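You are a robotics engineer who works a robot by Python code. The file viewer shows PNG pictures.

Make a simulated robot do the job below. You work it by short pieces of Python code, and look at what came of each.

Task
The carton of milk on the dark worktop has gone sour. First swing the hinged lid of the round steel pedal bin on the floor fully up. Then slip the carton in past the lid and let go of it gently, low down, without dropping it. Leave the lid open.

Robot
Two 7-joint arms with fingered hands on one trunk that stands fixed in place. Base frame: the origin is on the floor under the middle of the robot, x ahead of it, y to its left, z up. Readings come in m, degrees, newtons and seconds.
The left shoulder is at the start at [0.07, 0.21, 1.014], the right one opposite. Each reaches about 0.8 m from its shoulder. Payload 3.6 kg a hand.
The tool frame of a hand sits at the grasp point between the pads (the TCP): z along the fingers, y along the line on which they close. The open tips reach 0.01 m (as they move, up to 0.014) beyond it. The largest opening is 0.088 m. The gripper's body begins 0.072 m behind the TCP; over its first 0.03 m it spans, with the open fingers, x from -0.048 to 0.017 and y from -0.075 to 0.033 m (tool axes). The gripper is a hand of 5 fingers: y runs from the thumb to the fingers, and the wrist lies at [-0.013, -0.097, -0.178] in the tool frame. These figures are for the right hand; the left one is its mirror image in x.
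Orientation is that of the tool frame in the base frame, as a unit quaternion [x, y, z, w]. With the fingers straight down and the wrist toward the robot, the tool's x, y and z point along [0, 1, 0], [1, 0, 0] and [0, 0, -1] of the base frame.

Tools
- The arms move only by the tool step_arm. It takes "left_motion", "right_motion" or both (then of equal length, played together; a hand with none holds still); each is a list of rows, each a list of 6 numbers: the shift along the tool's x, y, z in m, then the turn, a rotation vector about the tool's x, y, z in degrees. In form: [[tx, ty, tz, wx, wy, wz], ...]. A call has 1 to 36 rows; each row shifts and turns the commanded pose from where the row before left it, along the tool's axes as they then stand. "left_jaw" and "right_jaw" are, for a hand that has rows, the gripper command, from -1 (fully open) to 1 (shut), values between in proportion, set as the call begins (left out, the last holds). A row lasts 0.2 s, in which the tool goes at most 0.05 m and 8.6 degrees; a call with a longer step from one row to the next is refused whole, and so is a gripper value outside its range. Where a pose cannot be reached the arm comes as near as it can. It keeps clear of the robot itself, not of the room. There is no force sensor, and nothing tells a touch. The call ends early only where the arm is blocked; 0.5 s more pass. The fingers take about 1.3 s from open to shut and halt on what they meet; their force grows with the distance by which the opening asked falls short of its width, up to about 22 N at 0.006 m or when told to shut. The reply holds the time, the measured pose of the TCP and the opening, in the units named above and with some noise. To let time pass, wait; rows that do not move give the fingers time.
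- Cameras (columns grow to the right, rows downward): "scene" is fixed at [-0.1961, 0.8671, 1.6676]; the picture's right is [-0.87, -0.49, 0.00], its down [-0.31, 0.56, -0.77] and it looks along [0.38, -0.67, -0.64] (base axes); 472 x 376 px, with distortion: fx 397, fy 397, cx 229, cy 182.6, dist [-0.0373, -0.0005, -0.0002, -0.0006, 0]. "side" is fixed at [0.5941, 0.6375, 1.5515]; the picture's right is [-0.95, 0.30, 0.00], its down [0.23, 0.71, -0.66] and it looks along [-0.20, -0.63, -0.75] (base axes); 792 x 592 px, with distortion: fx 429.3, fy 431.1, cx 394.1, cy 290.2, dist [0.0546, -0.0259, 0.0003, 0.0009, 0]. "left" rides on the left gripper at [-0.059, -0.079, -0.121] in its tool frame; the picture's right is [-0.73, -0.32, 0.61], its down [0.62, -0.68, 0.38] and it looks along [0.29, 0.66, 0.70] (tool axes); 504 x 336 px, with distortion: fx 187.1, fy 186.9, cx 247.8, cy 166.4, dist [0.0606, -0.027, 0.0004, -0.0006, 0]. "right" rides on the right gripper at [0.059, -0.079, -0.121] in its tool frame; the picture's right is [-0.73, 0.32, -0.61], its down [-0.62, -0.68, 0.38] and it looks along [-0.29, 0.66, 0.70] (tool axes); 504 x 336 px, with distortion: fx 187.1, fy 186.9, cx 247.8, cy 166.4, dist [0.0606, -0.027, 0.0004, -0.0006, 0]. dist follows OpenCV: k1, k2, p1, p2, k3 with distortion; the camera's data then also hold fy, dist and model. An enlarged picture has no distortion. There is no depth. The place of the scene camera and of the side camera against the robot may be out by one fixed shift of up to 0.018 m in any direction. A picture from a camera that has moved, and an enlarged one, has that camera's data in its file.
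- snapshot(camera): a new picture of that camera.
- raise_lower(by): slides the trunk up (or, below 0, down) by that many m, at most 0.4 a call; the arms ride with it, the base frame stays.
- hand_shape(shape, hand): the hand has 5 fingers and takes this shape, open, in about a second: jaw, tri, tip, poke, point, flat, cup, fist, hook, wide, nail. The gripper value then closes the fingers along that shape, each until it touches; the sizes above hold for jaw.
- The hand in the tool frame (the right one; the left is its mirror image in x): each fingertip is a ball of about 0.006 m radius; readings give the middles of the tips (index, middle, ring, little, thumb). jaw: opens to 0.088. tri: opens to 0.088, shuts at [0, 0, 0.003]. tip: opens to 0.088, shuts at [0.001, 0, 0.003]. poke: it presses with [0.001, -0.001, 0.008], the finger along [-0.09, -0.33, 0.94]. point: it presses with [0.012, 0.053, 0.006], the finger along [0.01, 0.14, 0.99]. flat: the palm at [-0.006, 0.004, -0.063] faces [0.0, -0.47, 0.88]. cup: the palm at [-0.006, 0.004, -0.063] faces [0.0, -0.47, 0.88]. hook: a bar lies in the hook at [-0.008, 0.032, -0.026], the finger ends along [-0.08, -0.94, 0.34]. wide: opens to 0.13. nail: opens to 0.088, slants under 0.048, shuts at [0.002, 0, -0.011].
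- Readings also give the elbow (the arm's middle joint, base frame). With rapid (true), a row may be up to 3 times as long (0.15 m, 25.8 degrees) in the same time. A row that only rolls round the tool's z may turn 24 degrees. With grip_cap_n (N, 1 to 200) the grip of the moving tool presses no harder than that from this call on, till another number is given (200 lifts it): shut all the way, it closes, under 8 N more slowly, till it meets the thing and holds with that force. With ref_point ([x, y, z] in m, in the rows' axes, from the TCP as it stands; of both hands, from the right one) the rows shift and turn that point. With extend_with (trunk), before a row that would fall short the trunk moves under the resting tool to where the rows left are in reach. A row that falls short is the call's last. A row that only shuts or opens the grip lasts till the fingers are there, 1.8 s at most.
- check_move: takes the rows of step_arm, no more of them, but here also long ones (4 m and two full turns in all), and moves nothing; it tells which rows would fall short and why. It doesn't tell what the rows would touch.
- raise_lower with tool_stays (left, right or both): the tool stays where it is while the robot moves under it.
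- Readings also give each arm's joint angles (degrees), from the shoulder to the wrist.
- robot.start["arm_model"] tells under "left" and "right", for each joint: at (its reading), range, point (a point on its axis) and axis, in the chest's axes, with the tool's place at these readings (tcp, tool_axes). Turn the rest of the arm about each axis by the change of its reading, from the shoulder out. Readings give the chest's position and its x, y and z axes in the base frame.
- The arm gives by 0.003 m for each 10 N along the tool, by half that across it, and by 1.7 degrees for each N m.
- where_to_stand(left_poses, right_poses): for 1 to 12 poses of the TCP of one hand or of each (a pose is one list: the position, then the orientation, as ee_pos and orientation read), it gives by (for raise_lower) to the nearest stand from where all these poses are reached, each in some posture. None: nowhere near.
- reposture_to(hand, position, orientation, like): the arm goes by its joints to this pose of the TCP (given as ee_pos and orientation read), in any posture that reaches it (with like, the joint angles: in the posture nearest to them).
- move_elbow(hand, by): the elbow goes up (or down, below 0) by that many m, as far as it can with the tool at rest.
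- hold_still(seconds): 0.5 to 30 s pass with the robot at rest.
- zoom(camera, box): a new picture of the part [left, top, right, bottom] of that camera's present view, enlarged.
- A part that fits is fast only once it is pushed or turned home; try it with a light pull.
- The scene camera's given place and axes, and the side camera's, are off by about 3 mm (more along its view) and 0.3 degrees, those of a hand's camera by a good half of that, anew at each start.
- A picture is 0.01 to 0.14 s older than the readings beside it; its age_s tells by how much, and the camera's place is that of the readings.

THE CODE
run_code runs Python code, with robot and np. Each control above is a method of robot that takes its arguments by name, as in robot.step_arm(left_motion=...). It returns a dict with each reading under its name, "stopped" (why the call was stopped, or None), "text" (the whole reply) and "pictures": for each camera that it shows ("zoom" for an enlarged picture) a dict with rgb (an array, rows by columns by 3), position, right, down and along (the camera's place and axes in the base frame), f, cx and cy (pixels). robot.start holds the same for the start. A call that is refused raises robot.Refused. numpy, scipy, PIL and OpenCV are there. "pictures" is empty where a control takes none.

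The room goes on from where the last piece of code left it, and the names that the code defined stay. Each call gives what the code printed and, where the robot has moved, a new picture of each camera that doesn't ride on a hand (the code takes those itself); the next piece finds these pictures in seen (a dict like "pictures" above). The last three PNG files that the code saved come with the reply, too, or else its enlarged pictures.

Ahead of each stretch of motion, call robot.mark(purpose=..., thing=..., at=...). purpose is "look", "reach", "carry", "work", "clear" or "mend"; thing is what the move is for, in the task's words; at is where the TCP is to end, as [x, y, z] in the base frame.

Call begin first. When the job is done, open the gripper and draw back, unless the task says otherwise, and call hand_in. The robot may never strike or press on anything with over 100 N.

Request:
begin()

```text
The code runs in /workdir/runs/start0.
time_s: 0.0
left_ee_pos: [0.4884, 0.1861, 1.1878]
left_orientation: [0.706, 0.708, 0.0, -0.001]
left_width: 0.0879
left_shape: jaw
left_fingertips: [[-0.0052, 0.0487, 0.0018], [0.0086, 0.0497, 0.003], [0.0229, 0.05, 0.0003], [0.037, 0.0479, -0.017], [0.0001, -0.0505, 0.0016]]
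left_joint angles: [-17.2, 146.6, 50.8, 86.6, 121.1, -76.5, 39.2]
left_elbow: [0.1653, 0.3598, 1.2644]
right_ee_pos: [0.5272, -0.2114, 1.1681]
right_orientation: [0.707, 0.707, -0.001, -0.001]
right_width: 0.0876
right_shape: jaw
right_fingertips: [[0.0044, 0.049, 0.0021], [-0.0097, 0.0501, 0.0034], [-0.0224, 0.0498, 0.0004], [-0.0369, 0.048, -0.0157], [0.0001, -0.0498, 0.0008]]
right_joint angles: [-21.3, 146.6, 47.4, 82.2, 120.4, -72.5, 34.0]
right_elbow: [0.1849, -0.3639, 1.2565]
trunk travel left (down, up): [-0.55, 0.39]
chest position: [0.0016, -0.0, 1.0147]
chest axes: [[1.0, 0.0, -0.0022], [0.0, 1.0, 0.0001], [0.0022, -0.0001, 1.0]]
at 0 s; pictures: scene, side
```

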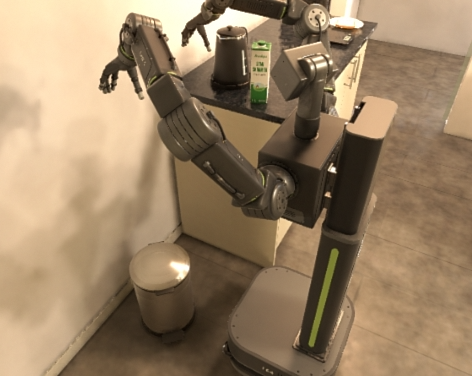

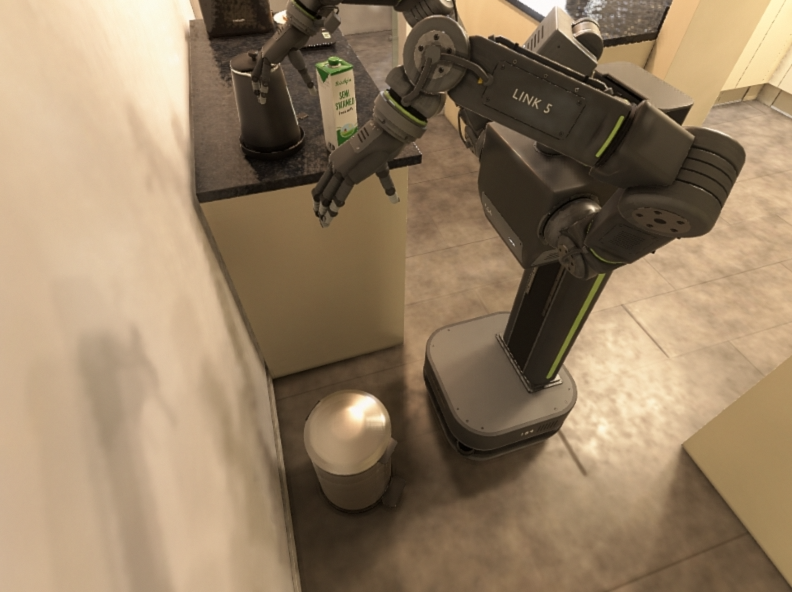

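```python
from PIL import Image
import cv2, json
print(robot.start.keys())
print(robot.start['arm_model'])
for k,v in robot.start['pictures'].items():
    print(k,{a:b for a,b in v.items() if a!='rgb'})
Z={}
def zoom(cam,box,name):
    r=robot.zoom(camera=cam,box=box)
    p=r['pictures']['zoom']; Z[name]=p
    Image.fromarray(p['rgb']).save(name+'.png')
    print(name,p['rgb'].shape,{a:b for a,b in p.items() if a!='rgb'})
    return p
zoom('side',[280,375,430,525],'bin_side')
zoom('scene',[110,230,225,355],'bin_scene')
zoom('side',[220,30,400,200],'carton_side')
```

```text
dict_keys(['stopped', 'text', 'time_s', 'left_ee_pos', 'left_orientation', 'left_width', 'left_shape', 'left_fingertips', 'left_joint angles', 'left_elbow', 'right_ee_pos', 'right_orientation', 'right_width', 'right_shape', 'right_fingertips', 'right_joint angles', 'right_elbow', 'trunk travel left (down, up)', 'chest position', 'chest axes', 'pictures', 'arm_model'])
{'left': {'at': [-17.16, 146.57, 50.82, 86.64, 121.07, -76.46, 39.19], 'range': [[-66.0, 170.0], [-23.0, 147.0], [-147.0, 147.0], [2.0, 144.0], [-164.0, 164.0], [-81.0, 81.0], [-172.0, 172.0]], 'point': [[0.0677, 0.1424, 0.0003], [0.0677, 0.2104, 0.0003], [0.0902, 0.2611, 0.0737], [0.164, 0.3605, 0.2516], [0.239, 0.3205, 0.2995], [0.386, 0.199, 0.3529], [0.4192, 0.199, 0.3091]], 'axis': [[0.0, -1.0, 0.0001], [0.9561, 0.0, -0.293], [-0.2445, -0.5509, -0.7979], [0.6392, 0.5272, -0.5599], [-0.7422, 0.6136, -0.2696], [-0.5024, -0.7756, -0.3822], [-0.6051, -0.0004, 0.7962]], 'slides': [False, False, False, False, False, False, False], 'tcp': [0.4836, 0.1864, 0.1755], 'tool_axes': [[-0.0009, 1.0, -0.0002], [1.0, 0.0009, 0.0041], [0.0041, -0.0002, -1.0]]}, 'right': {'at': [-21.34, 146.56, 47.4, 82.21, 120.4, -72.46, 34.05], 'range': [[-66.0, 170.0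], [-23.0, 147.0], [-147.0, 147.0], [2.0, 144.0], [-164.0, 164.0], [-81.0, 81.0], [-172.0, 172.0]], 'point': [[0.0677, -0.1423, 0.0003], [0.0677, -0.2102, 0.0003], [0.0955, -0.2609, 0.0719], [0.183, -0.3614, 0.2429], [0.2642, -0.3299, 0.2869], [0.4249, -0.2242, 0.3339], [0.4582, -0.2242, 0.2901]], 'axis': [[0.0, -1.0, 0.0001], [-0.9323, 0.0, 0.3617], [0.3019, -0.551, 0.778], [-0.5513, 0.5649, 0.614], [0.8115, 0.5339, 0.2375], [0.4461, -0.8285, 0.3385], [0.6045, -0.0001, -0.7966]], 'slides': [False, False, False, False, False, False, False], 'tcp': [0.5224, -0.2116, 0.1564], 'tool_axes': [[-0.0001, 1.0, -0.0001], [1.0, 0.0001, 0.0034], [0.0034, -0.0001, -1.0]]}}
scene {'position': array([-0.1961,  0.8671,  1.6676]), 'right': array([-0.8728, -0.4881,  0.    ]), 'down': array([-0.3118,  0.5575, -0.7694]), 'along': array([ 0.3756, -0.6715, -0.6387]), 'f': 397.0, 'cx': 229.0, 'cy': 182.6, 'fy': 397.0, 'dist': array([-0.0373, -0.0005, -0.0002, -0.0006,  0.    ]), 'model': 'radial', 'age_s': 0.078}
right {'position': array([ 0.449 , -0.1538,  1.289 ]), 'right': array([ 0.3232, -0.7263,  0.6066]), 'down': array([-0.682 , -0.6232, -0.3826]), 'along': array([ 0.656 , -0.2901, -0.6968]), 'f': 187.1, 'cx': 247.8, 'cy': 166.4, 'fy': 186.9, 'dist': array([ 0.0606, -0.027 ,  0.0004, -0.0006,  0.    ]), 'model': 'radial', 'age_s': 0.031}
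left {'position': array([0.4112, 0.1276, 1.3093]), 'right': array([-0.3214, -0.7277, -0.606 ]), 'down': array([-0.6828,  0.6215, -0.3842]), 'along': array([ 0.6561,  0.2903, -0.6966]), 'f': 187.1, 'cx': 247.8, 'cy': 166.4, 'fy': 186.9, 'dist': array([ 0.0606, -0.027 ,  0.0004, -0.0006,  0.    ]), 'model': 'radial', 'age_s': 0.029}
side {'position': array([0.5941, 0.6375, 1.5515]), 'right': array([-0.9533,  0.3019,  0.    ]), 'down': array([ 0.2257,  0.7129, -0.664 ]), 'along': array([-0.2004, -0.633 , -0.7478]), 'f': 429.3, 'cx': 394.1, 'cy': 290.2, 'fy': 431.1, 'dist': array([ 0.0546, -0.0259,  0.0003,  0.0009,  0.    ]), 'model': 'radial', 'age_s': 0.088}
bin_side (588, 792, 3) {'position': array([0.5941, 0.6375, 1.5515]), 'right': array([-0.9533,  0.3019,  0.    ]), 'down': array([ 0.2257,  0.7129, -0.664 ]), 'along': array([-0.2004, -0.633 , -0.7478]), 'f': 1721.2, 'cx': 551.8, 'cy': -336.8, 'age_s': 0.088}
bin_scene (376, 472, 3) {'position': array([-0.1961,  0.8671,  1.6676]), 'right': array([-0.8728, -0.4881,  0.    ]), 'down': array([-0.3118,  0.5575, -0.7694]), 'along': array([ 0.3756, -0.6715, -0.6387]), 'f': 1177.9, 'cx': 420.2, 'cy': -140.7, 'age_s': 0.078}
carton_side (588, 792, 3) {'position': array([0.5941, 0.6375, 1.5515]), 'right': array([-0.9533,  0.3019,  0.    ]), 'down': array([ 0.2257,  0.7129, -0.664 ]), 'along': array([-0.2004, -0.633 , -0.7478]), 'f': 1518.6, 'cx': 690.7, 'cy': 902.3, 'age_s': 0.088}
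at 0 s; pictures: bin_side.png, bin_scene.png, carton_side.png
```

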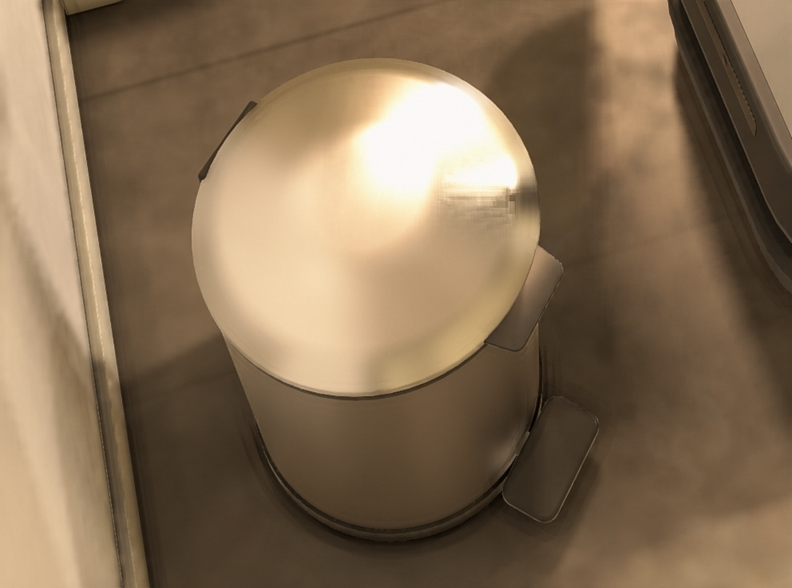

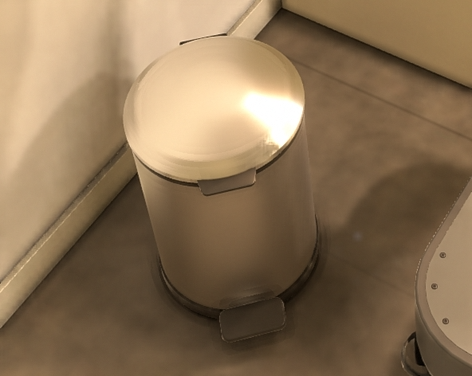

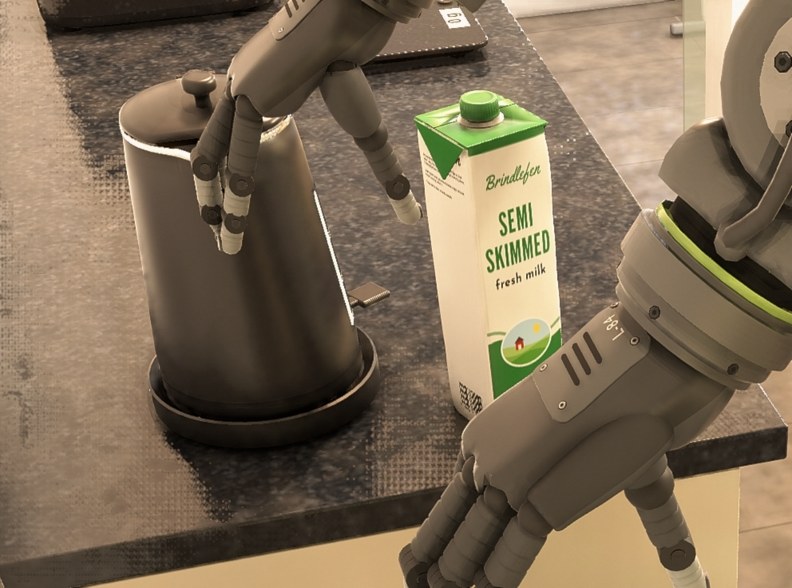

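```python
zoom('scene',[200,20,300,120],'carton_scene')
for c in ['left','right']:
    p=robot.snapshot(camera=c)['pictures'][c]; Z[c+'0']=p
    Image.fromarray(p['rgb']).resize((1008,672),Image.LANCZOS).save(c+'0.png')
```

```text
carton_scene (376, 472, 3) {'position': array([-0.1961,  0.8671,  1.6676]), 'right': array([-0.8728, -0.4881,  0.    ]), 'down': array([-0.3118,  0.5575, -0.7694]), 'along': array([ 0.3756, -0.6715, -0.6387]), 'f': 1475.9, 'cx': 157.0, 'cy': 609.1, 'age_s': 0.078}
at 0 s; pictures: carton_scene.png, left0.png, right0.png
```

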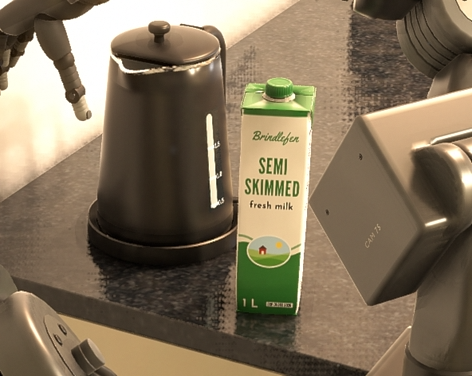

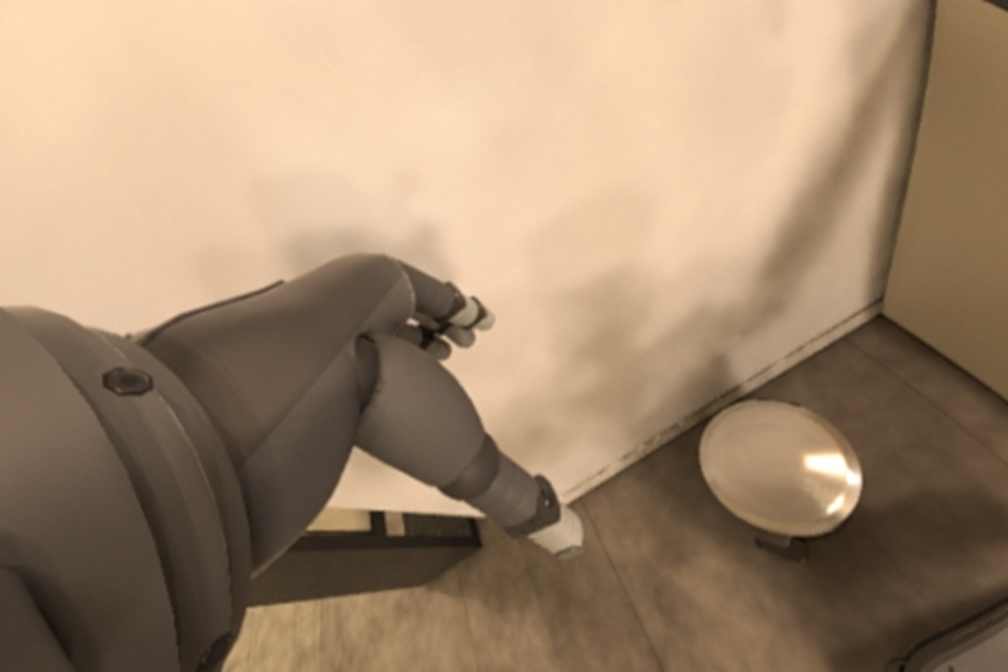

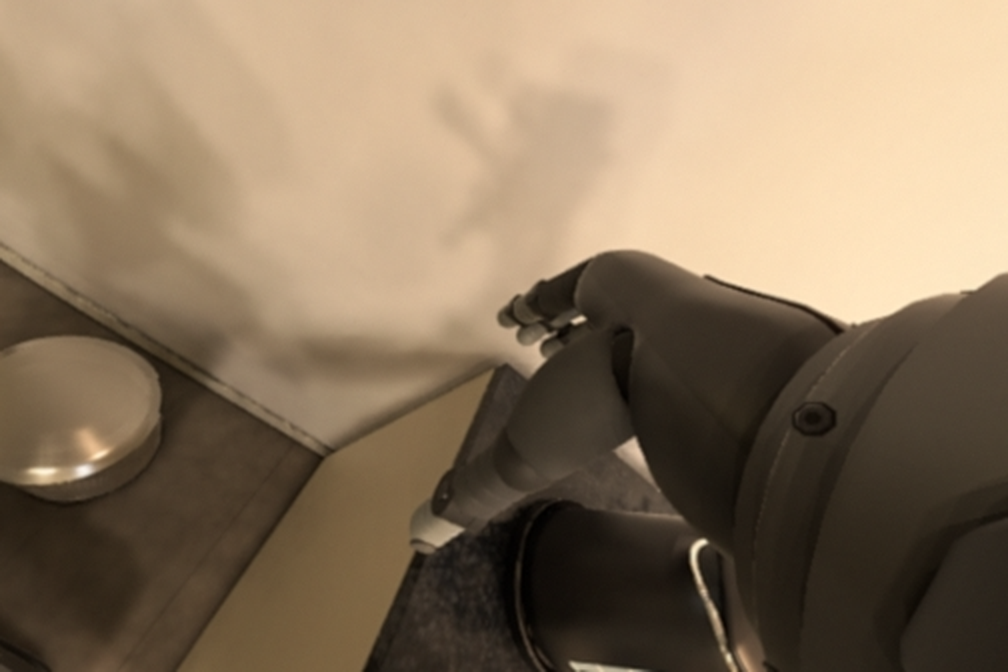

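```python
def ray(p,u,v):
    if 'dist' in p and p.get('dist') is not None:
        K=np.array([[p['f'],0,p['cx']],[0,p.get('fy',p['f']),p['cy']],[0,0,1]])
        x,y=cv2.undistortPoints(np.array([[[u,v]]],float),K,np.array(p['dist'],float))[0,0]
    else:
        x=(u-p['cx'])/p['f']; y=(v-p['cy'])/p['f']
    d=x*np.array(p['right'])+y*np.array(p['down'])+np.array(p['along'])
    return np.array(p['position'],float), d/np.linalg.norm(d)
def proj(p,X):
    X=np.atleast_2d(np.array(X,float))-p['position']
    c=np.stack([X@p['right'],X@p['down'],X@p['along']],1)
    x=c[:,0]/c[:,2]; y=c[:,1]/c[:,2]
    if p.get('dist') is not None:
        k1,k2,p1,p2,k3=p['dist']; r2=x*x+y*y
        s=1+k1*r2+k2*r2*r2
        x,y=x*s+2*p1*x*y+p2*(r2+2*x*x), y*s+p1*(r2+2*y*y)+2*p2*x*y
    return np.stack([p['cx']+p['f']*x,p['cy']+p.get('fy',p['f'])*y],1)
def tri(*obs):
    A=np.zeros((3,3));b=np.zeros(3);R_=[]
    for p,u,v in obs:
        o,d=ray(p,u,v);M=np.eye(3)-np.outer(d,d);A+=M;b+=M@o;R_.append((o,M))
    X=np.linalg.solve(A,b)
    return X.round(4),[round(float(np.linalg.norm(M@(X-o))),4) for o,M in R_]
def onz(p,u,v,z):
    o,d=ray(p,u,v); return (o+d*(z-o[2])/d[2]).round(4)
def big(name,s=2):
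    im=Image.fromarray(Z[name]['rgb']); im.resize((im.width*s,im.height*s),Image.LANCZOS).save(name+'.png')
zoom('scene',[122,236,202,300],'lid_scene'); big('lid_scene')
zoom('side',[295,380,415,480],'lid_side')
zoom('left',[335,185,455,295],'lid_left'); big('lid_left')
```

```text
lid_scene (376, 472, 3) {'position': array([-0.1961,  0.8671,  1.6676]), 'right': array([-0.8728, -0.4881,  0.    ]), 'down': array([-0.3118,  0.5575, -0.7694]), 'along': array([ 0.3756, -0.6715, -0.6387]), 'f': 2309.5, 'cx': 627.5, 'cy': -310.8, 'age_s': 0.078}
lid_side (588, 792, 3) {'position': array([0.5941, 0.6375, 1.5515]), 'right': array([-0.9533,  0.3019,  0.    ]), 'down': array([ 0.2257,  0.7129, -0.664 ]), 'along': array([-0.2004, -0.633 , -0.7478]), 'f': 2571.0, 'cx': 629.0, 'cy': -533.0, 'age_s': 0.088}
lid_left (332, 504, 3) {'position': array([0.4112, 0.1276, 1.3093]), 'right': array([-0.3214, -0.7277, -0.606 ]), 'down': array([-0.6828,  0.6215, -0.3842]), 'along': array([ 0.6561,  0.2903, -0.6966]), 'f': 577.9, 'cx': -191.2, 'cy': -55.4, 'age_s': 0.029}
at 0 s; pictures: lid_scene.png, lid_side.png, lid_left.png
```

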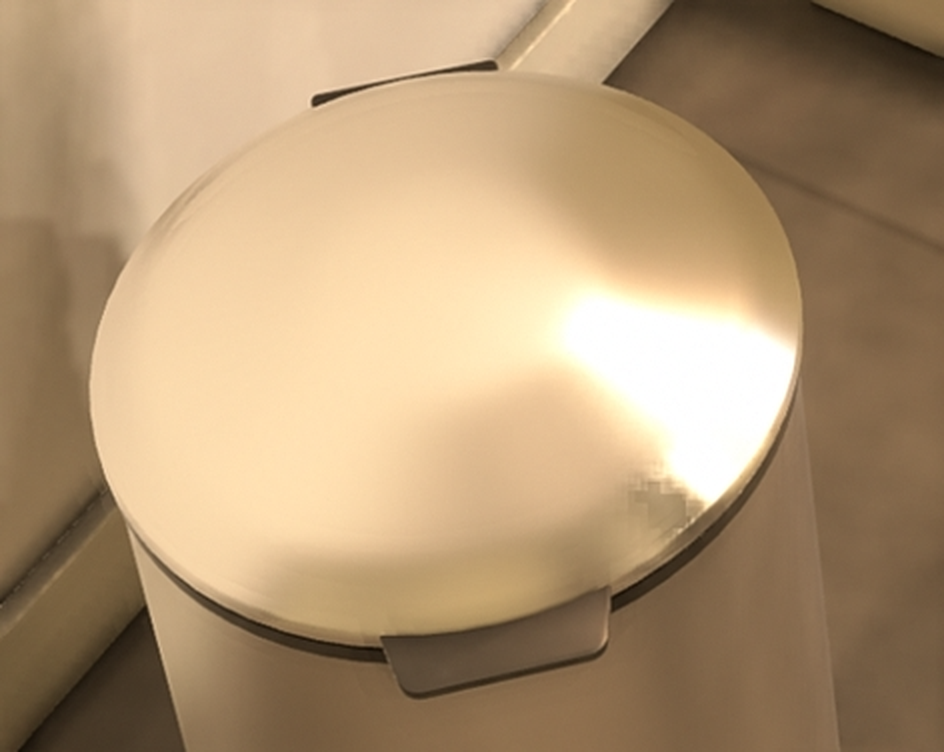

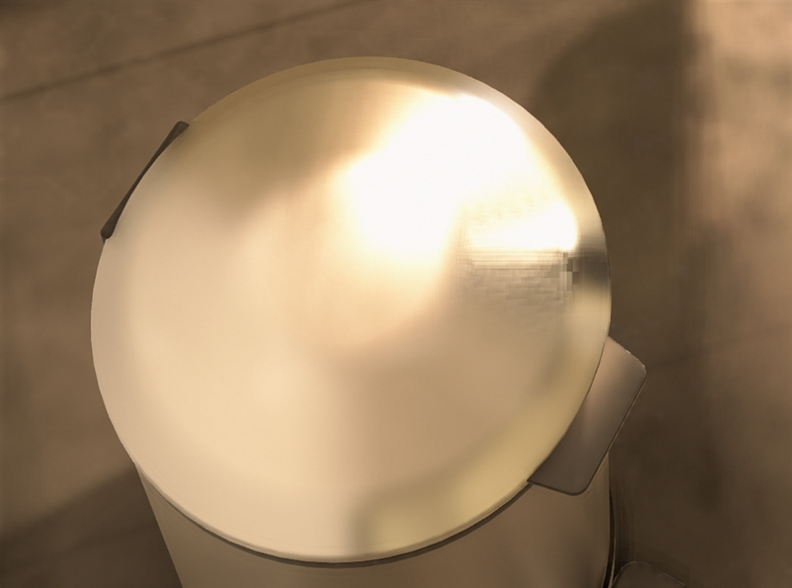

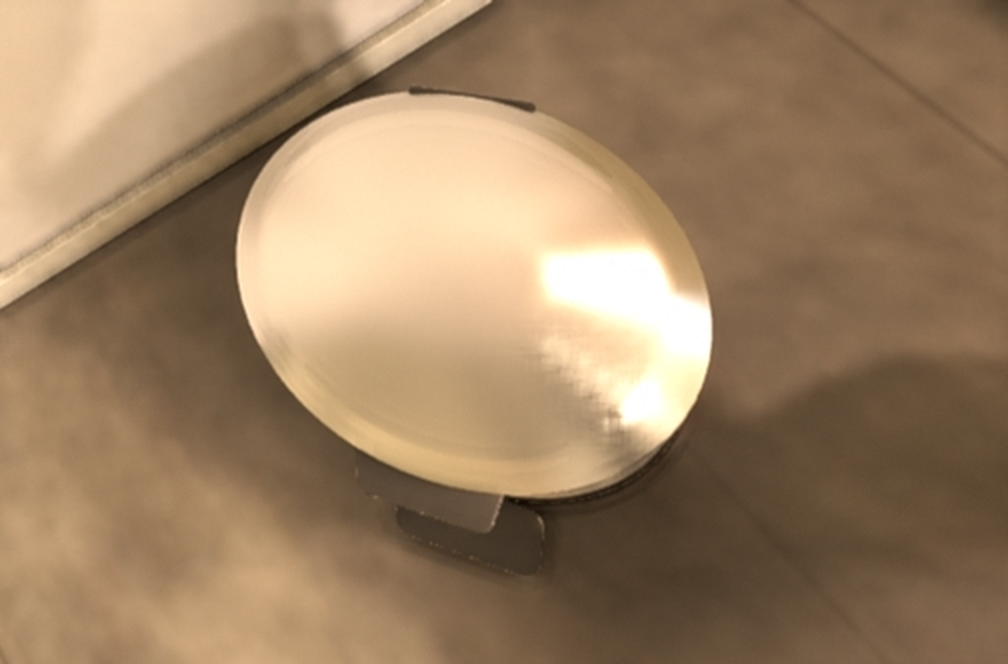

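```python
a,b,c=Z['lid_scene'],Z['lid_side'],Z['lid_left']
pts={'rootL':((381,636),(528,482),(358,451)),'rootR':((611,586),(610,336),(504,495)),
'outL':((405,697),(580,496),(355,490)),'outR':((607,653),(648,369),(492,533)),
'hL':((312,99),(102,236),(410,88)),'hR':((495,62),(183,122),(535,105))}
for k,(s,t,l) in pts.items():
    o1=(a,s[0]/2-.25,s[1]/2-.25);o2=(b,*t);o3=(c,l[0]/2-.25,l[1]/2-.25)
    print(k,tri(o1,o2),tri(o1,o2,o3))
a,b=Z['bin_scene'],Z['bin_side']
print('pedal',tri((a,222,341),(b,548,524)),tri((a,285,326),(b,602,420)))
a,b=Z['carton_scene'],Z['carton_side']
print('cap',tri((a,279,82),(b,479,98)))
print('top front L',tri((a,241,109),(b,467,150)),'R',tri((a,312,112),(b,546,123)))
print('top back L',tri((a,246,85),(b,416,116)))
print('bot front L',tri((a,238,312),(b,492,436)))
print('kettle knob',tri((a,159,25),(b,198,76)))
S0=robot.start['pictures']['side'];C0=robot.start['pictures']['scene']
print('cab floor corner',tri((C0,274,267),(S0,403,343)), tri((C0,182,232),(S0,273,377)))
print('top corner',tri((S0,197,194),(Z['right0'],251,182)))
zoom('scene',[235,30,285,110],'c_scene'); big('c_scene')
zoom('side',[300,45,380,165],'c_side');
zoom('side',[305,48,365,95],'c_side2');
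```

```text
rootL (array([0.5069, 0.2085, 0.3601]), [0.0003, 0.0003]) (array([0.5021, 0.2165, 0.374 ]), [0.0029, 0.0065, 0.0053])
rootR (array([0.4508, 0.155 , 0.3613]), [0.0001, 0.0001]) (array([0.4481, 0.1631, 0.374 ]), [0.0036, 0.0052, 0.0045])
outL (array([0.4861, 0.2221, 0.3587]), [0.0005, 0.0005]) (array([0.4825, 0.2311, 0.3745]), [0.0044, 0.0063, 0.0052])
outR (array([0.4382, 0.175 , 0.358 ]), [0.0007, 0.0007]) (array([0.4354, 0.1826, 0.3703]), [0.003, 0.0054, 0.0043])
hL (array([0.6726, 0.0331, 0.3633]), [0.0003, 0.0003]) (array([0.6667, 0.0429, 0.3763]), [0.0028, 0.0059, 0.005])
hR (array([ 0.6232, -0.0141,  0.3647]), [0.0004, 0.0004]) (array([ 0.6183, -0.0044,  0.3768]), [0.0028, 0.0055, 0.0047])
pedal (array([0.4753, 0.252 , 0.0469]), [0.0007, 0.0007]) (array([0.408 , 0.1894, 0.0492]), [0.0009, 0.0009])
cap (array([ 0.4016, -0.4456,  1.1435]), [0.0003, 0.0003])
top front L (array([ 0.4207, -0.4025,  1.1281]), [0.0007, 0.0007]) R (array([ 0.3592, -0.4331,  1.1265]), [0.0008, 0.0008])
top back L (array([ 0.4436, -0.4594,  1.1302]), [0.0018, 0.0018])
bot front L (array([ 0.4222, -0.4181,  0.9039]), [0.003, 0.003])
kettle knob (array([ 0.5796, -0.5244,  1.1484]), [0.0016, 0.0016])
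cab floor corner (array([ 0.2354, -0.3707,  0.0189]), [0.0092, 0.0092]) (array([ 0.7891, -0.3549,  0.0247]), [0.0038, 0.0038])
top corner (array([ 0.7837, -0.3497,  0.9038]), [0.0086, 0.0086])
c_scene (376, 472, 3) {'position': array([-0.1961,  0.8671,  1.6676]), 'right': array([-0.8728, -0.4881,  0.    ]), 'down': array([-0.3118,  0.5575, -0.7694]), 'along': array([ 0.3756, -0.6715, -0.6387]), 'f': 1847.2, 'cx': 90.7, 'cy': 714.3, 'age_s': 0.078}
c_side (588, 792, 3) {'position': array([0.5941, 0.6375, 1.5515]), 'right': array([-0.9533,  0.3019,  0.    ]), 'down': array([ 0.2257,  0.7129, -0.664 ]), 'along': array([-0.2004, -0.633 , -0.7478]), 'f': 2158.8, 'cx': 666.6, 'cy': 1210.9, 'age_s': 0.088}
c_side2 (588, 792, 3) {'position': array([0.5941, 0.6375, 1.5515]), 'right': array([-0.9533,  0.3019,  0.    ]), 'down': array([ 0.2257,  0.7129, -0.664 ]), 'along': array([-0.2004, -0.633 , -0.7478]), 'f': 5528.9, 'cx': 1149.4, 'cy': 3063.8, 'age_s': 0.088}
at 0 s; pictures: c_scene.png, c_side.png, c_side2.png
```

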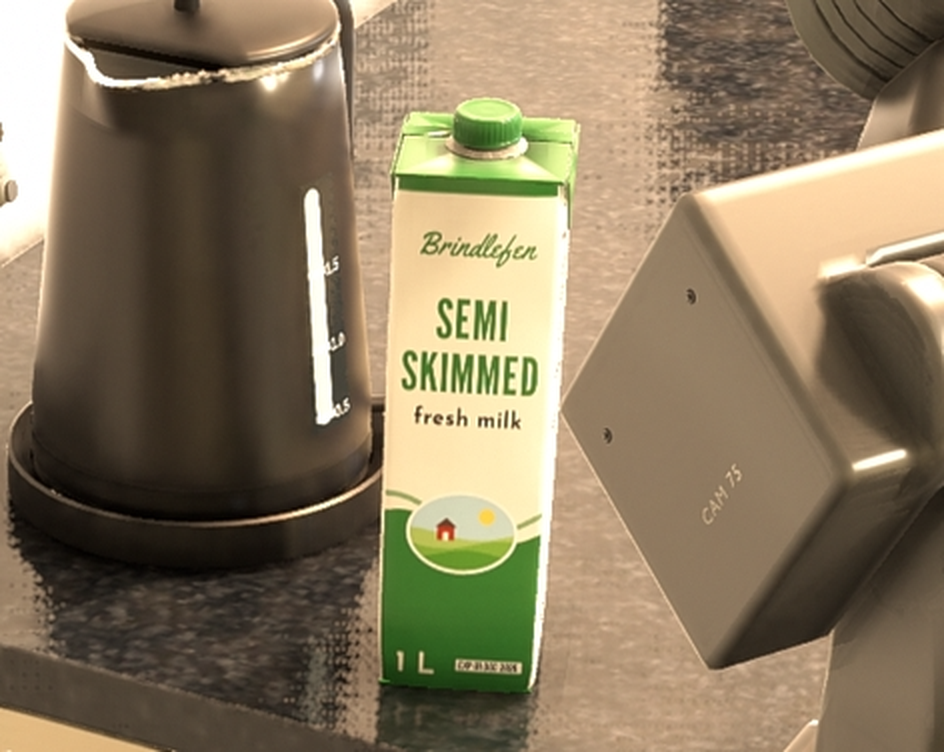

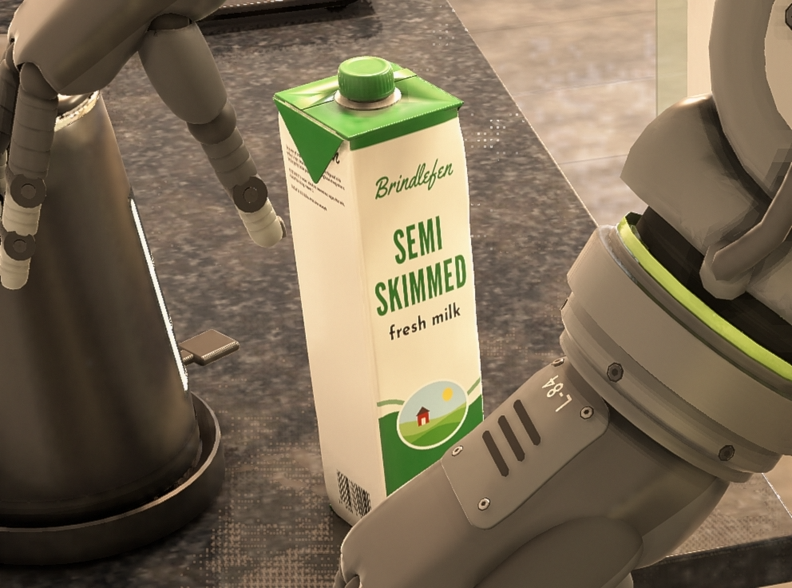

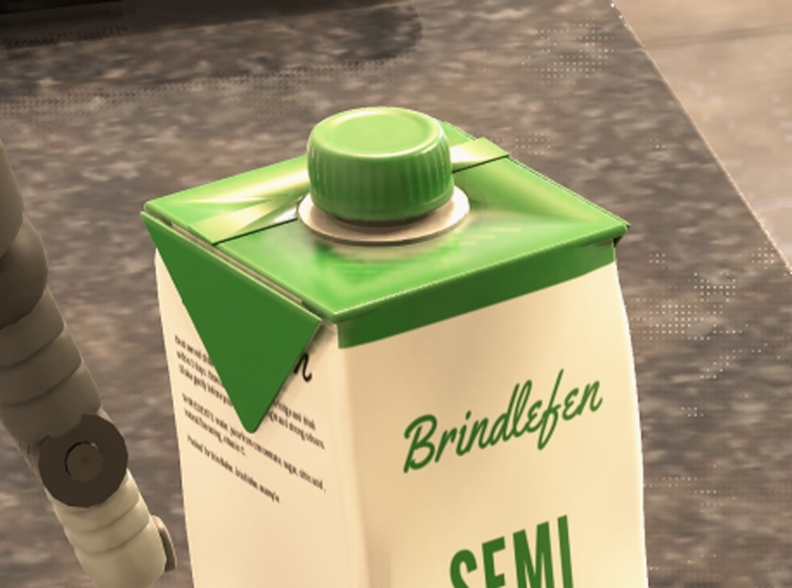

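```python
from scipy.spatial.transform import Rotation as Rot
from PIL import ImageDraw
def tips(r,h):
    R=Rot.from_quat(r[h+'_orientation']); return R.apply(np.array(r[h+'_fingertips']))+np.array(r[h+'_ee_pos'])
def overlay(name,X,s=1,out=None,rad=0.006,shift=np.zeros(3)):
    p=Z[name]; im=Image.fromarray(p['rgb']); im=im.resize((im.width*s,im.height*s),Image.LANCZOS); d=ImageDraw.Draw(im)
    X=np.atleast_2d(X)+shift
    for x,(u,v) in zip(X,proj(p,X)):
        r_=rad*p['f']/((x-p['position'])@p['along'])*s
        u=(u+.5)*s;v=(v+.5)*s
        d.ellipse([u-r_,v-r_,u+r_,v+r_],outline=(255,0,0))
    im.save((out or name)+'.png')
st=robot.start
TL=tips(st,'left');TR=tips(st,'right');print(TL,TR)
print(proj(S0,TL),proj(S0,TR),proj(C0,TL),proj(C0,TR))
zoom('side',[300,160,410,242],'fl_side');overlay('fl_side',TL)
zoom('scene',[85,50,160,110],'fl_scene');overlay('fl_scene',TL,2)
zoom('side',[245,55,325,115],'fr_side');overlay('fr_side',TR)
```

```text
[[0.53711191 0.18104038 1.18592385]
 [0.53807118 0.19484484 1.18474199]
 [0.53833457 0.2091418  1.18746182]
 [0.53621921 0.22321135 1.20478472]
 [0.4378977  0.18605935 1.18627147]] [[ 0.57619386 -0.207       1.16586139]
 [ 0.57729018 -0.2211      1.16455829]
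 [ 0.57699867 -0.2338      1.16755912]
 [ 0.57524422 -0.2483      1.18366415]
 [ 0.47739794 -0.2113      1.16744088]]
[[331.51571694 218.26510882]
 [333.11629706 225.54270336]
 [335.05634485 230.83569845]
 [337.73178477 226.86591276]
 [403.31094267 206.34869177]] [[269.19175807 105.52470462]
 [267.85458457 102.95226491]
 [266.851616    98.42226422]
 [264.94879775  86.50520773]
 [320.00243738  96.8311855 ]] [[113.47346699  91.54688036]
 [109.68493461  94.00779159]
 [105.61638887  95.28616011]
 [101.07008285  91.56908374]
 [141.78483434 100.88923357]] [[184.5203233   47.9949774 ]
 [186.62036264  46.95340718]
 [188.71833333  44.89667776]
 [191.21745576  38.98156056]
 [210.22847339  52.54927827]]
fl_side (588, 792, 3) {'position': array([0.5941, 0.6375, 1.5515]), 'right': array([-0.9533,  0.3019,  0.    ]), 'down': array([ 0.2257,  0.7129, -0.664 ]), 'along': array([-0.2004, -0.633 , -0.7478]), 'f': 3098.1, 'cx': 677.1, 'cy': 932.2, 'age_s': 0.088}
fl_scene (376, 472, 3) {'position': array([-0.1961,  0.8671,  1.6676]), 'right': array([-0.8728, -0.4881,  0.    ]), 'down': array([-0.3118,  0.5575, -0.7694]), 'along': array([ 0.3756, -0.6715, -0.6387]), 'f': 2447.5, 'cx': 896.5, 'cy': 824.7, 'age_s': 0.078}
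fr_side (588, 792, 3) {'position': array([0.5941, 0.6375, 1.5515]), 'right': array([-0.9533,  0.3019,  0.    ]), 'down': array([ 0.2257,  0.7129, -0.664 ]), 'along': array([-0.2004, -0.633 , -0.7478]), 'f': 4296.4, 'cx': 1474.8, 'cy': 2312.1, 'age_s': 0.088}
at 0 s; pictures: fl_side.png, fl_scene.png, fr_side.png
```

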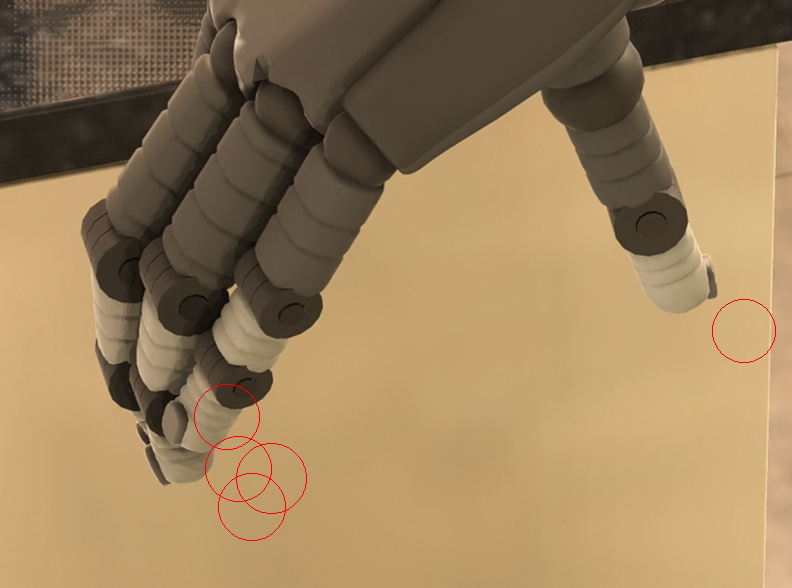

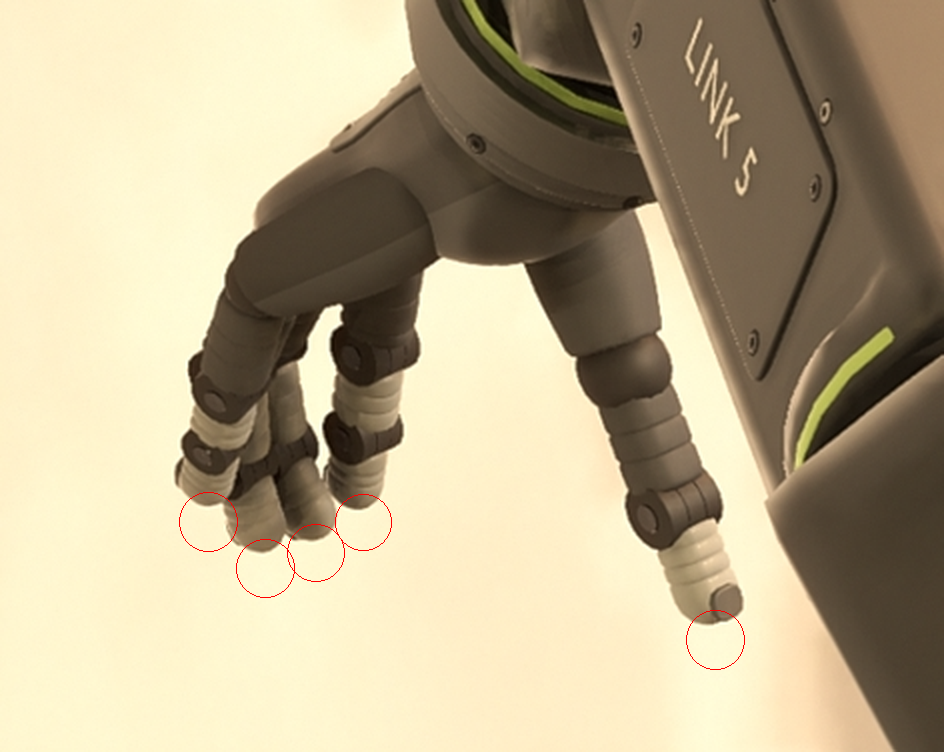

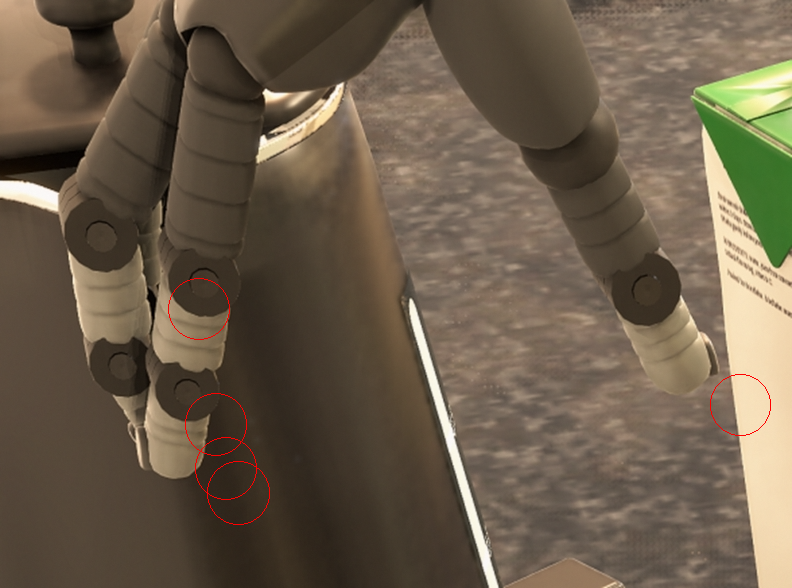

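```python
zoom('scene',[170,20,230,68],'fr_scene');overlay('fr_scene',TR,2)
print(tri((Z['fl_side'],679,282),(Z['fl_scene'],708/2-.25,594/2-.25))[0]-TL[4])
print(tri((Z['fl_side'],200,422),(Z['fl_scene'],205/2-.25,476/2-.25))[0]-TL[3])
print(tri((Z['fl_side'],183,453),(Z['fl_scene'],256/2-.25,522/2-.25))[0]-TL[2])
```

```text
fr_scene (376, 472, 3) {'position': array([-0.1961,  0.8671,  1.6676]), 'right': array([-0.8728, -0.4881,  0.    ]), 'down': array([-0.3118,  0.5575, -0.7694]), 'along': array([ 0.3756, -0.6715, -0.6387]), 'f': 3064.7, 'cx': 461.1, 'cy': 1263.7, 'age_s': 0.078}
[ 0.0093023  -0.01075935  0.00432853]
[ 0.00948079 -0.01091135  0.00451528]
[ 0.00966543 -0.0097418   0.00523818]
at 0 s; pictures: fr_scene.png
```

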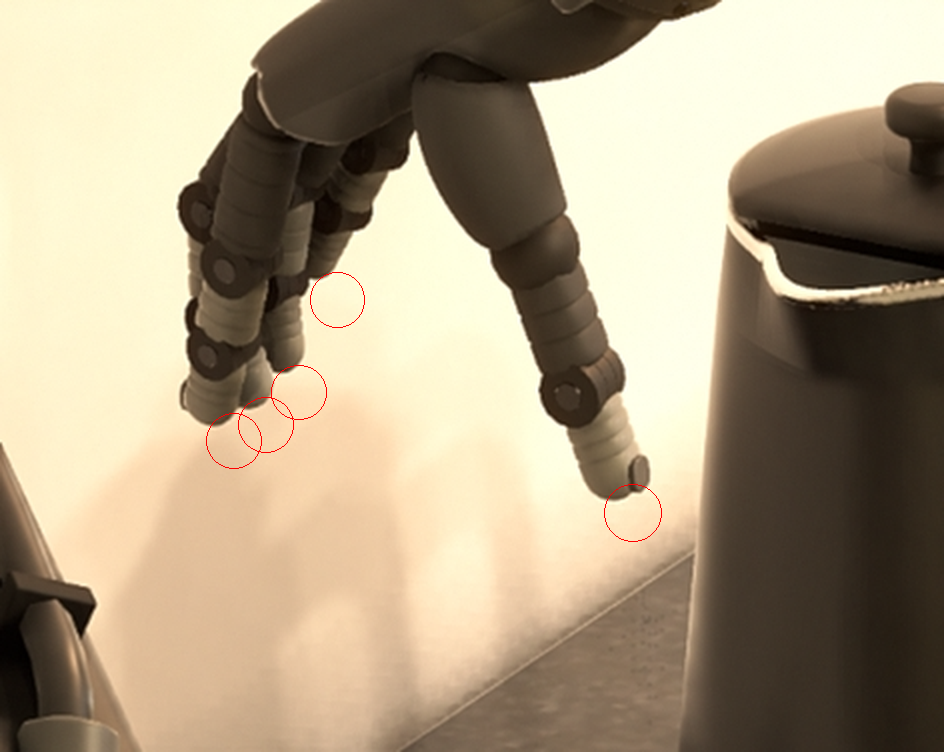

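```python
print(tri((Z['fr_side'],680,364),(Z['fr_scene'],613/2-.25,470/2-.25))[0]-TR[4])
print(tri((Z['fr_side'],175,449),(Z['fr_scene'],212/2-.25,398/2-.25))[0]-TR[0])
SH=np.array([0.0098,-0.0100,0.0045])
def fix(p):
    q=dict(p); q['position']=np.array(p['position'])-SH; return q
a,b,c=fix(Z['lid_scene']),fix(Z['lid_side']),Z['lid_left']
for k,(s,t,l) in pts.items():
    o1=(a,s[0]/2-.25,s[1]/2-.25);o2=(b,*t);o3=(c,l[0]/2-.25,l[1]/2-.25)
    print(k,tri(o1,o2),tri(o1,o2,o3))
a,b,b2=fix(Z['c_scene']),fix(Z['c_side']),fix(Z['c_side2'])
h=lambda u,v:(u/2-.25,v/2-.25)
print('cap',tri((a,*h(488,110)),(b2,379,131)))
print('FL',tri((a,*h(392,176)),(b2,332,316)))
print('FR',tri((a,*h(569,183)),(b2,628,226)))
print('BL',tri((a,*h(409,113)),(b2,146,204)))
print('BR',tri((a,*h(577,121)),(b2,444,121)))
s0,c0=fix(S0),fix(C0)
for z in (0.89,0.90,0.91):
    print(z,'botFL',onz(a,*h(381,684),z),'botFR',onz(a,*h(531,692),z),'botBL',onz(b,329,504,z))
print('worktop corners',onz(s0,197,194,.9),onz(s0,421,156,.9),onz(s0,191,25,.9),onz(c0,182,81,.9),onz(c0,377,23,.9))
print('floor',onz(s0,273,377,0),onz(s0,403,343,0),onz(s0,301,590,0),onz(c0,274,267,0),onz(c0,182,232,0),onz(c0,60,375,0))
```

```text
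[ 0.00960206 -0.0083      0.00515912]
[ 0.00980614 -0.0069      0.00603861]
rootL (array([0.4971, 0.2185, 0.3556]), [0.0003, 0.0003]) (array([0.4977, 0.2205, 0.3587]), [0.0023, 0.0006, 0.0027])
rootR (array([0.441 , 0.165 , 0.3568]), [0.0001, 0.0001]) (array([0.4432, 0.1665, 0.3584]), [0.0028, 0.0021, 0.0047])
outL (array([0.4763, 0.2321, 0.3542]), [0.0005, 0.0005]) (array([0.4779, 0.2354, 0.3592]), [0.0039, 0.0023, 0.0055])
outR (array([0.4284, 0.185 , 0.3535]), [0.0007, 0.0007]) (array([0.4303, 0.1862, 0.3547]), [0.0023, 0.0023, 0.0042])
hL (array([0.6628, 0.0431, 0.3588]), [0.0003, 0.0003]) (array([0.6641, 0.0447, 0.3611]), [0.0024, 0.0016, 0.0038])
hR (array([ 0.6134, -0.0041,  0.3602]), [0.0004, 0.0004]) (array([ 0.6152, -0.0032,  0.3614]), [0.0022, 0.0019, 0.0039])
cap (array([ 0.3916, -0.4359,  1.1393]), [0.0007, 0.0007])
FL (array([ 0.4111, -0.393 ,  1.1244]), [0.0012, 0.0012])
FR (array([ 0.3489, -0.4208,  1.1232]), [0.0005, 0.0005])
BL (array([ 0.4341, -0.4534,  1.1249]), [0.0007, 0.0007])
BR (array([ 0.3714, -0.4772,  1.1247]), [0.0002, 0.0002])
0.89 botFL [ 0.42   -0.4184  0.89  ] botFR [ 0.3603 -0.4436  0.89  ] botBL [ 0.4292 -0.4843  0.89  ]
0.9 botFL [ 0.4119 -0.4016  0.9   ] botFR [ 0.353  -0.4265  0.9   ] botBL [ 0.4315 -0.4671  0.9   ]
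0.91 botFL [ 0.4038 -0.3849  0.91  ] botFR [ 0.3456 -0.4094  0.91  ] botBL [ 0.4339 -0.4498  0.91  ]
worktop corners [ 0.781  -0.3506  0.9   ] [ 0.1909 -0.349   0.9   ] [ 0.7806 -1.5885  0.9   ] [ 0.7611 -0.4314  0.9   ] [ 0.1994 -1.6589  0.9   ]
floor [ 0.7815 -0.3625  0.    ] [ 0.2251 -0.3593  0.    ] [0.7856 0.3744 0.    ] [ 0.2291 -0.383   0.    ] [ 0.7907 -0.3551  0.    ] [0.7736 0.5732 0.    ]
at 0 s; pictures: none, as the robot has not moved
```

```python
from scipy.spatial.transform import Slerp
from scipy.optimize import least_squares
AM=robot.start['arm_model']
def fk(h,q,chest=np.array([0.0016,0,1.0147])):
    m=AM[h]; R=np.eye(3); t=np.zeros(3); P=[]
    for i in range(7):
        p=np.array(m['point'][i]); ax=np.array(m['axis'][i]); ax=ax/np.linalg.norm(ax)
        P.append(R@p+t)
        Ri=Rot.from_rotvec(ax*np.radians(q[i]-m['at'][i])).as_matrix()
        t=R@(p-Ri@p)+t; R=R@Ri
    T=R@np.array(m['tcp'])+t; Rt=R@np.array(m['tool_axes']).T
    return T+chest,Rt,np.array(P)+chest
def Rdown(yaw,pitch=90,roll=0):
    # tool z heading yaw, pitched down by pitch; tool y up/forward
    c,s=np.cos(np.radians(yaw)),np.sin(np.radians(yaw)); f=np.array([c,s,0]); up=np.array([0,0,1.])
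    p=np.radians(pitch); z=f*np.cos(p)-up*np.sin(p); y=f*np.sin(p)+up*np.cos(p)
    return Rot.from_matrix(np.stack([np.cross(y,z),y,z],1))*Rot.from_rotvec([0,0,np.radians(roll)])
def rows_from(p0,R0,poses):
    rows=[];p=np.array(p0,float);R=R0
    for p1,R1 in poses:
        rows.append(list(map(float,np.r_[R.inv().apply(np.array(p1)-p),np.degrees((R.inv()*R1).as_rotvec())])));p=np.array(p1,float);R=R1
    return rows
def pose(r,h): return np.array(r[h+'_ee_pos']),Rot.from_quat(r[h+'_orientation'])
print(fk('right',st['right_joint angles']))
p0,R0=pose(st,'right')
rows=rows_from(p0,R0,[([0.391,-0.436,1.18],Rdown(22.4)),([0.391,-0.436,1.098],Rdown(22.4)),([0.391,-0.436,1.14],Rdown(22.4)),([0.45,-0.12,1.14],Rdown(30))])
r=robot.check_move(right_motion=rows); print(r)
zoom('side',[250,0,370,90],'rh_side')
zoom('scene',[170,0,290,70],'rh_scene');big('rh_scene')
```

```text
(array([ 0.52380737, -0.21151584,  1.17139922]), array([[-7.03593856e-04,  9.99998991e-01,  3.61849999e-03],
       [ 9.99998647e-01,  7.08657717e-04, -1.49155344e-03],
       [-1.49376018e-03,  3.61745611e-03, -9.99998126e-01]]), array([[ 0.0693    , -0.1423    ,  1.015     ],
       [ 0.0693    , -0.2102    ,  1.015     ],
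       [ 0.09706279, -0.26084636,  1.08665238],
       [ 0.18446871, -0.36121294,  1.25777881],
       [ 0.26562905, -0.32967673,  1.30182601],
       [ 0.42627622, -0.2239273 ,  1.34889538],
       [ 0.45958579, -0.22396827,  1.30510267]]))
{'stopped': None, 'text': 'every row is in reach\nright fingertips at the last pose, as now bent (base frame): [[0.489, -0.091, 1.138], [0.497, -0.103, 1.137], [0.504, -0.115, 1.14], [0.509, -0.127, 1.157], [0.406, -0.145, 1.139]]', 'every row is in reach': '', 'right fingertips at the last pose, as now bent (base frame)': [[0.489, -0.091, 1.138], [0.497, -0.103, 1.137], [0.504, -0.115, 1.14], [0.509, -0.127, 1.157], [0.406, -0.145, 1.139]], 'pictures': {}}
rh_side (588, 792, 3) {'position': array([0.5941, 0.6375, 1.5515]), 'right': array([-0.9533,  0.3019,  0.    ]), 'down': array([ 0.2257,  0.7129, -0.664 ]), 'along': array([-0.2004, -0.633 , -0.7478]), 'f': 2872.0, 'cx': 951.3, 'cy': 1900.7, 'age_s': 0.088}
rh_scene (376, 472, 3) {'position': array([-0.1961,  0.8671,  1.6676]), 'right': array([-0.8728, -0.4881,  0.    ]), 'down': array([-0.3118,  0.5575, -0.7694]), 'along': array([ 0.3756, -0.6715, -0.6387]), 'f': 1547.7, 'cx': 231.6, 'cy': 767.3, 'age_s': 0.078}
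at 0 s; pictures: scene, side, rh_side.png, rh_scene.png
```

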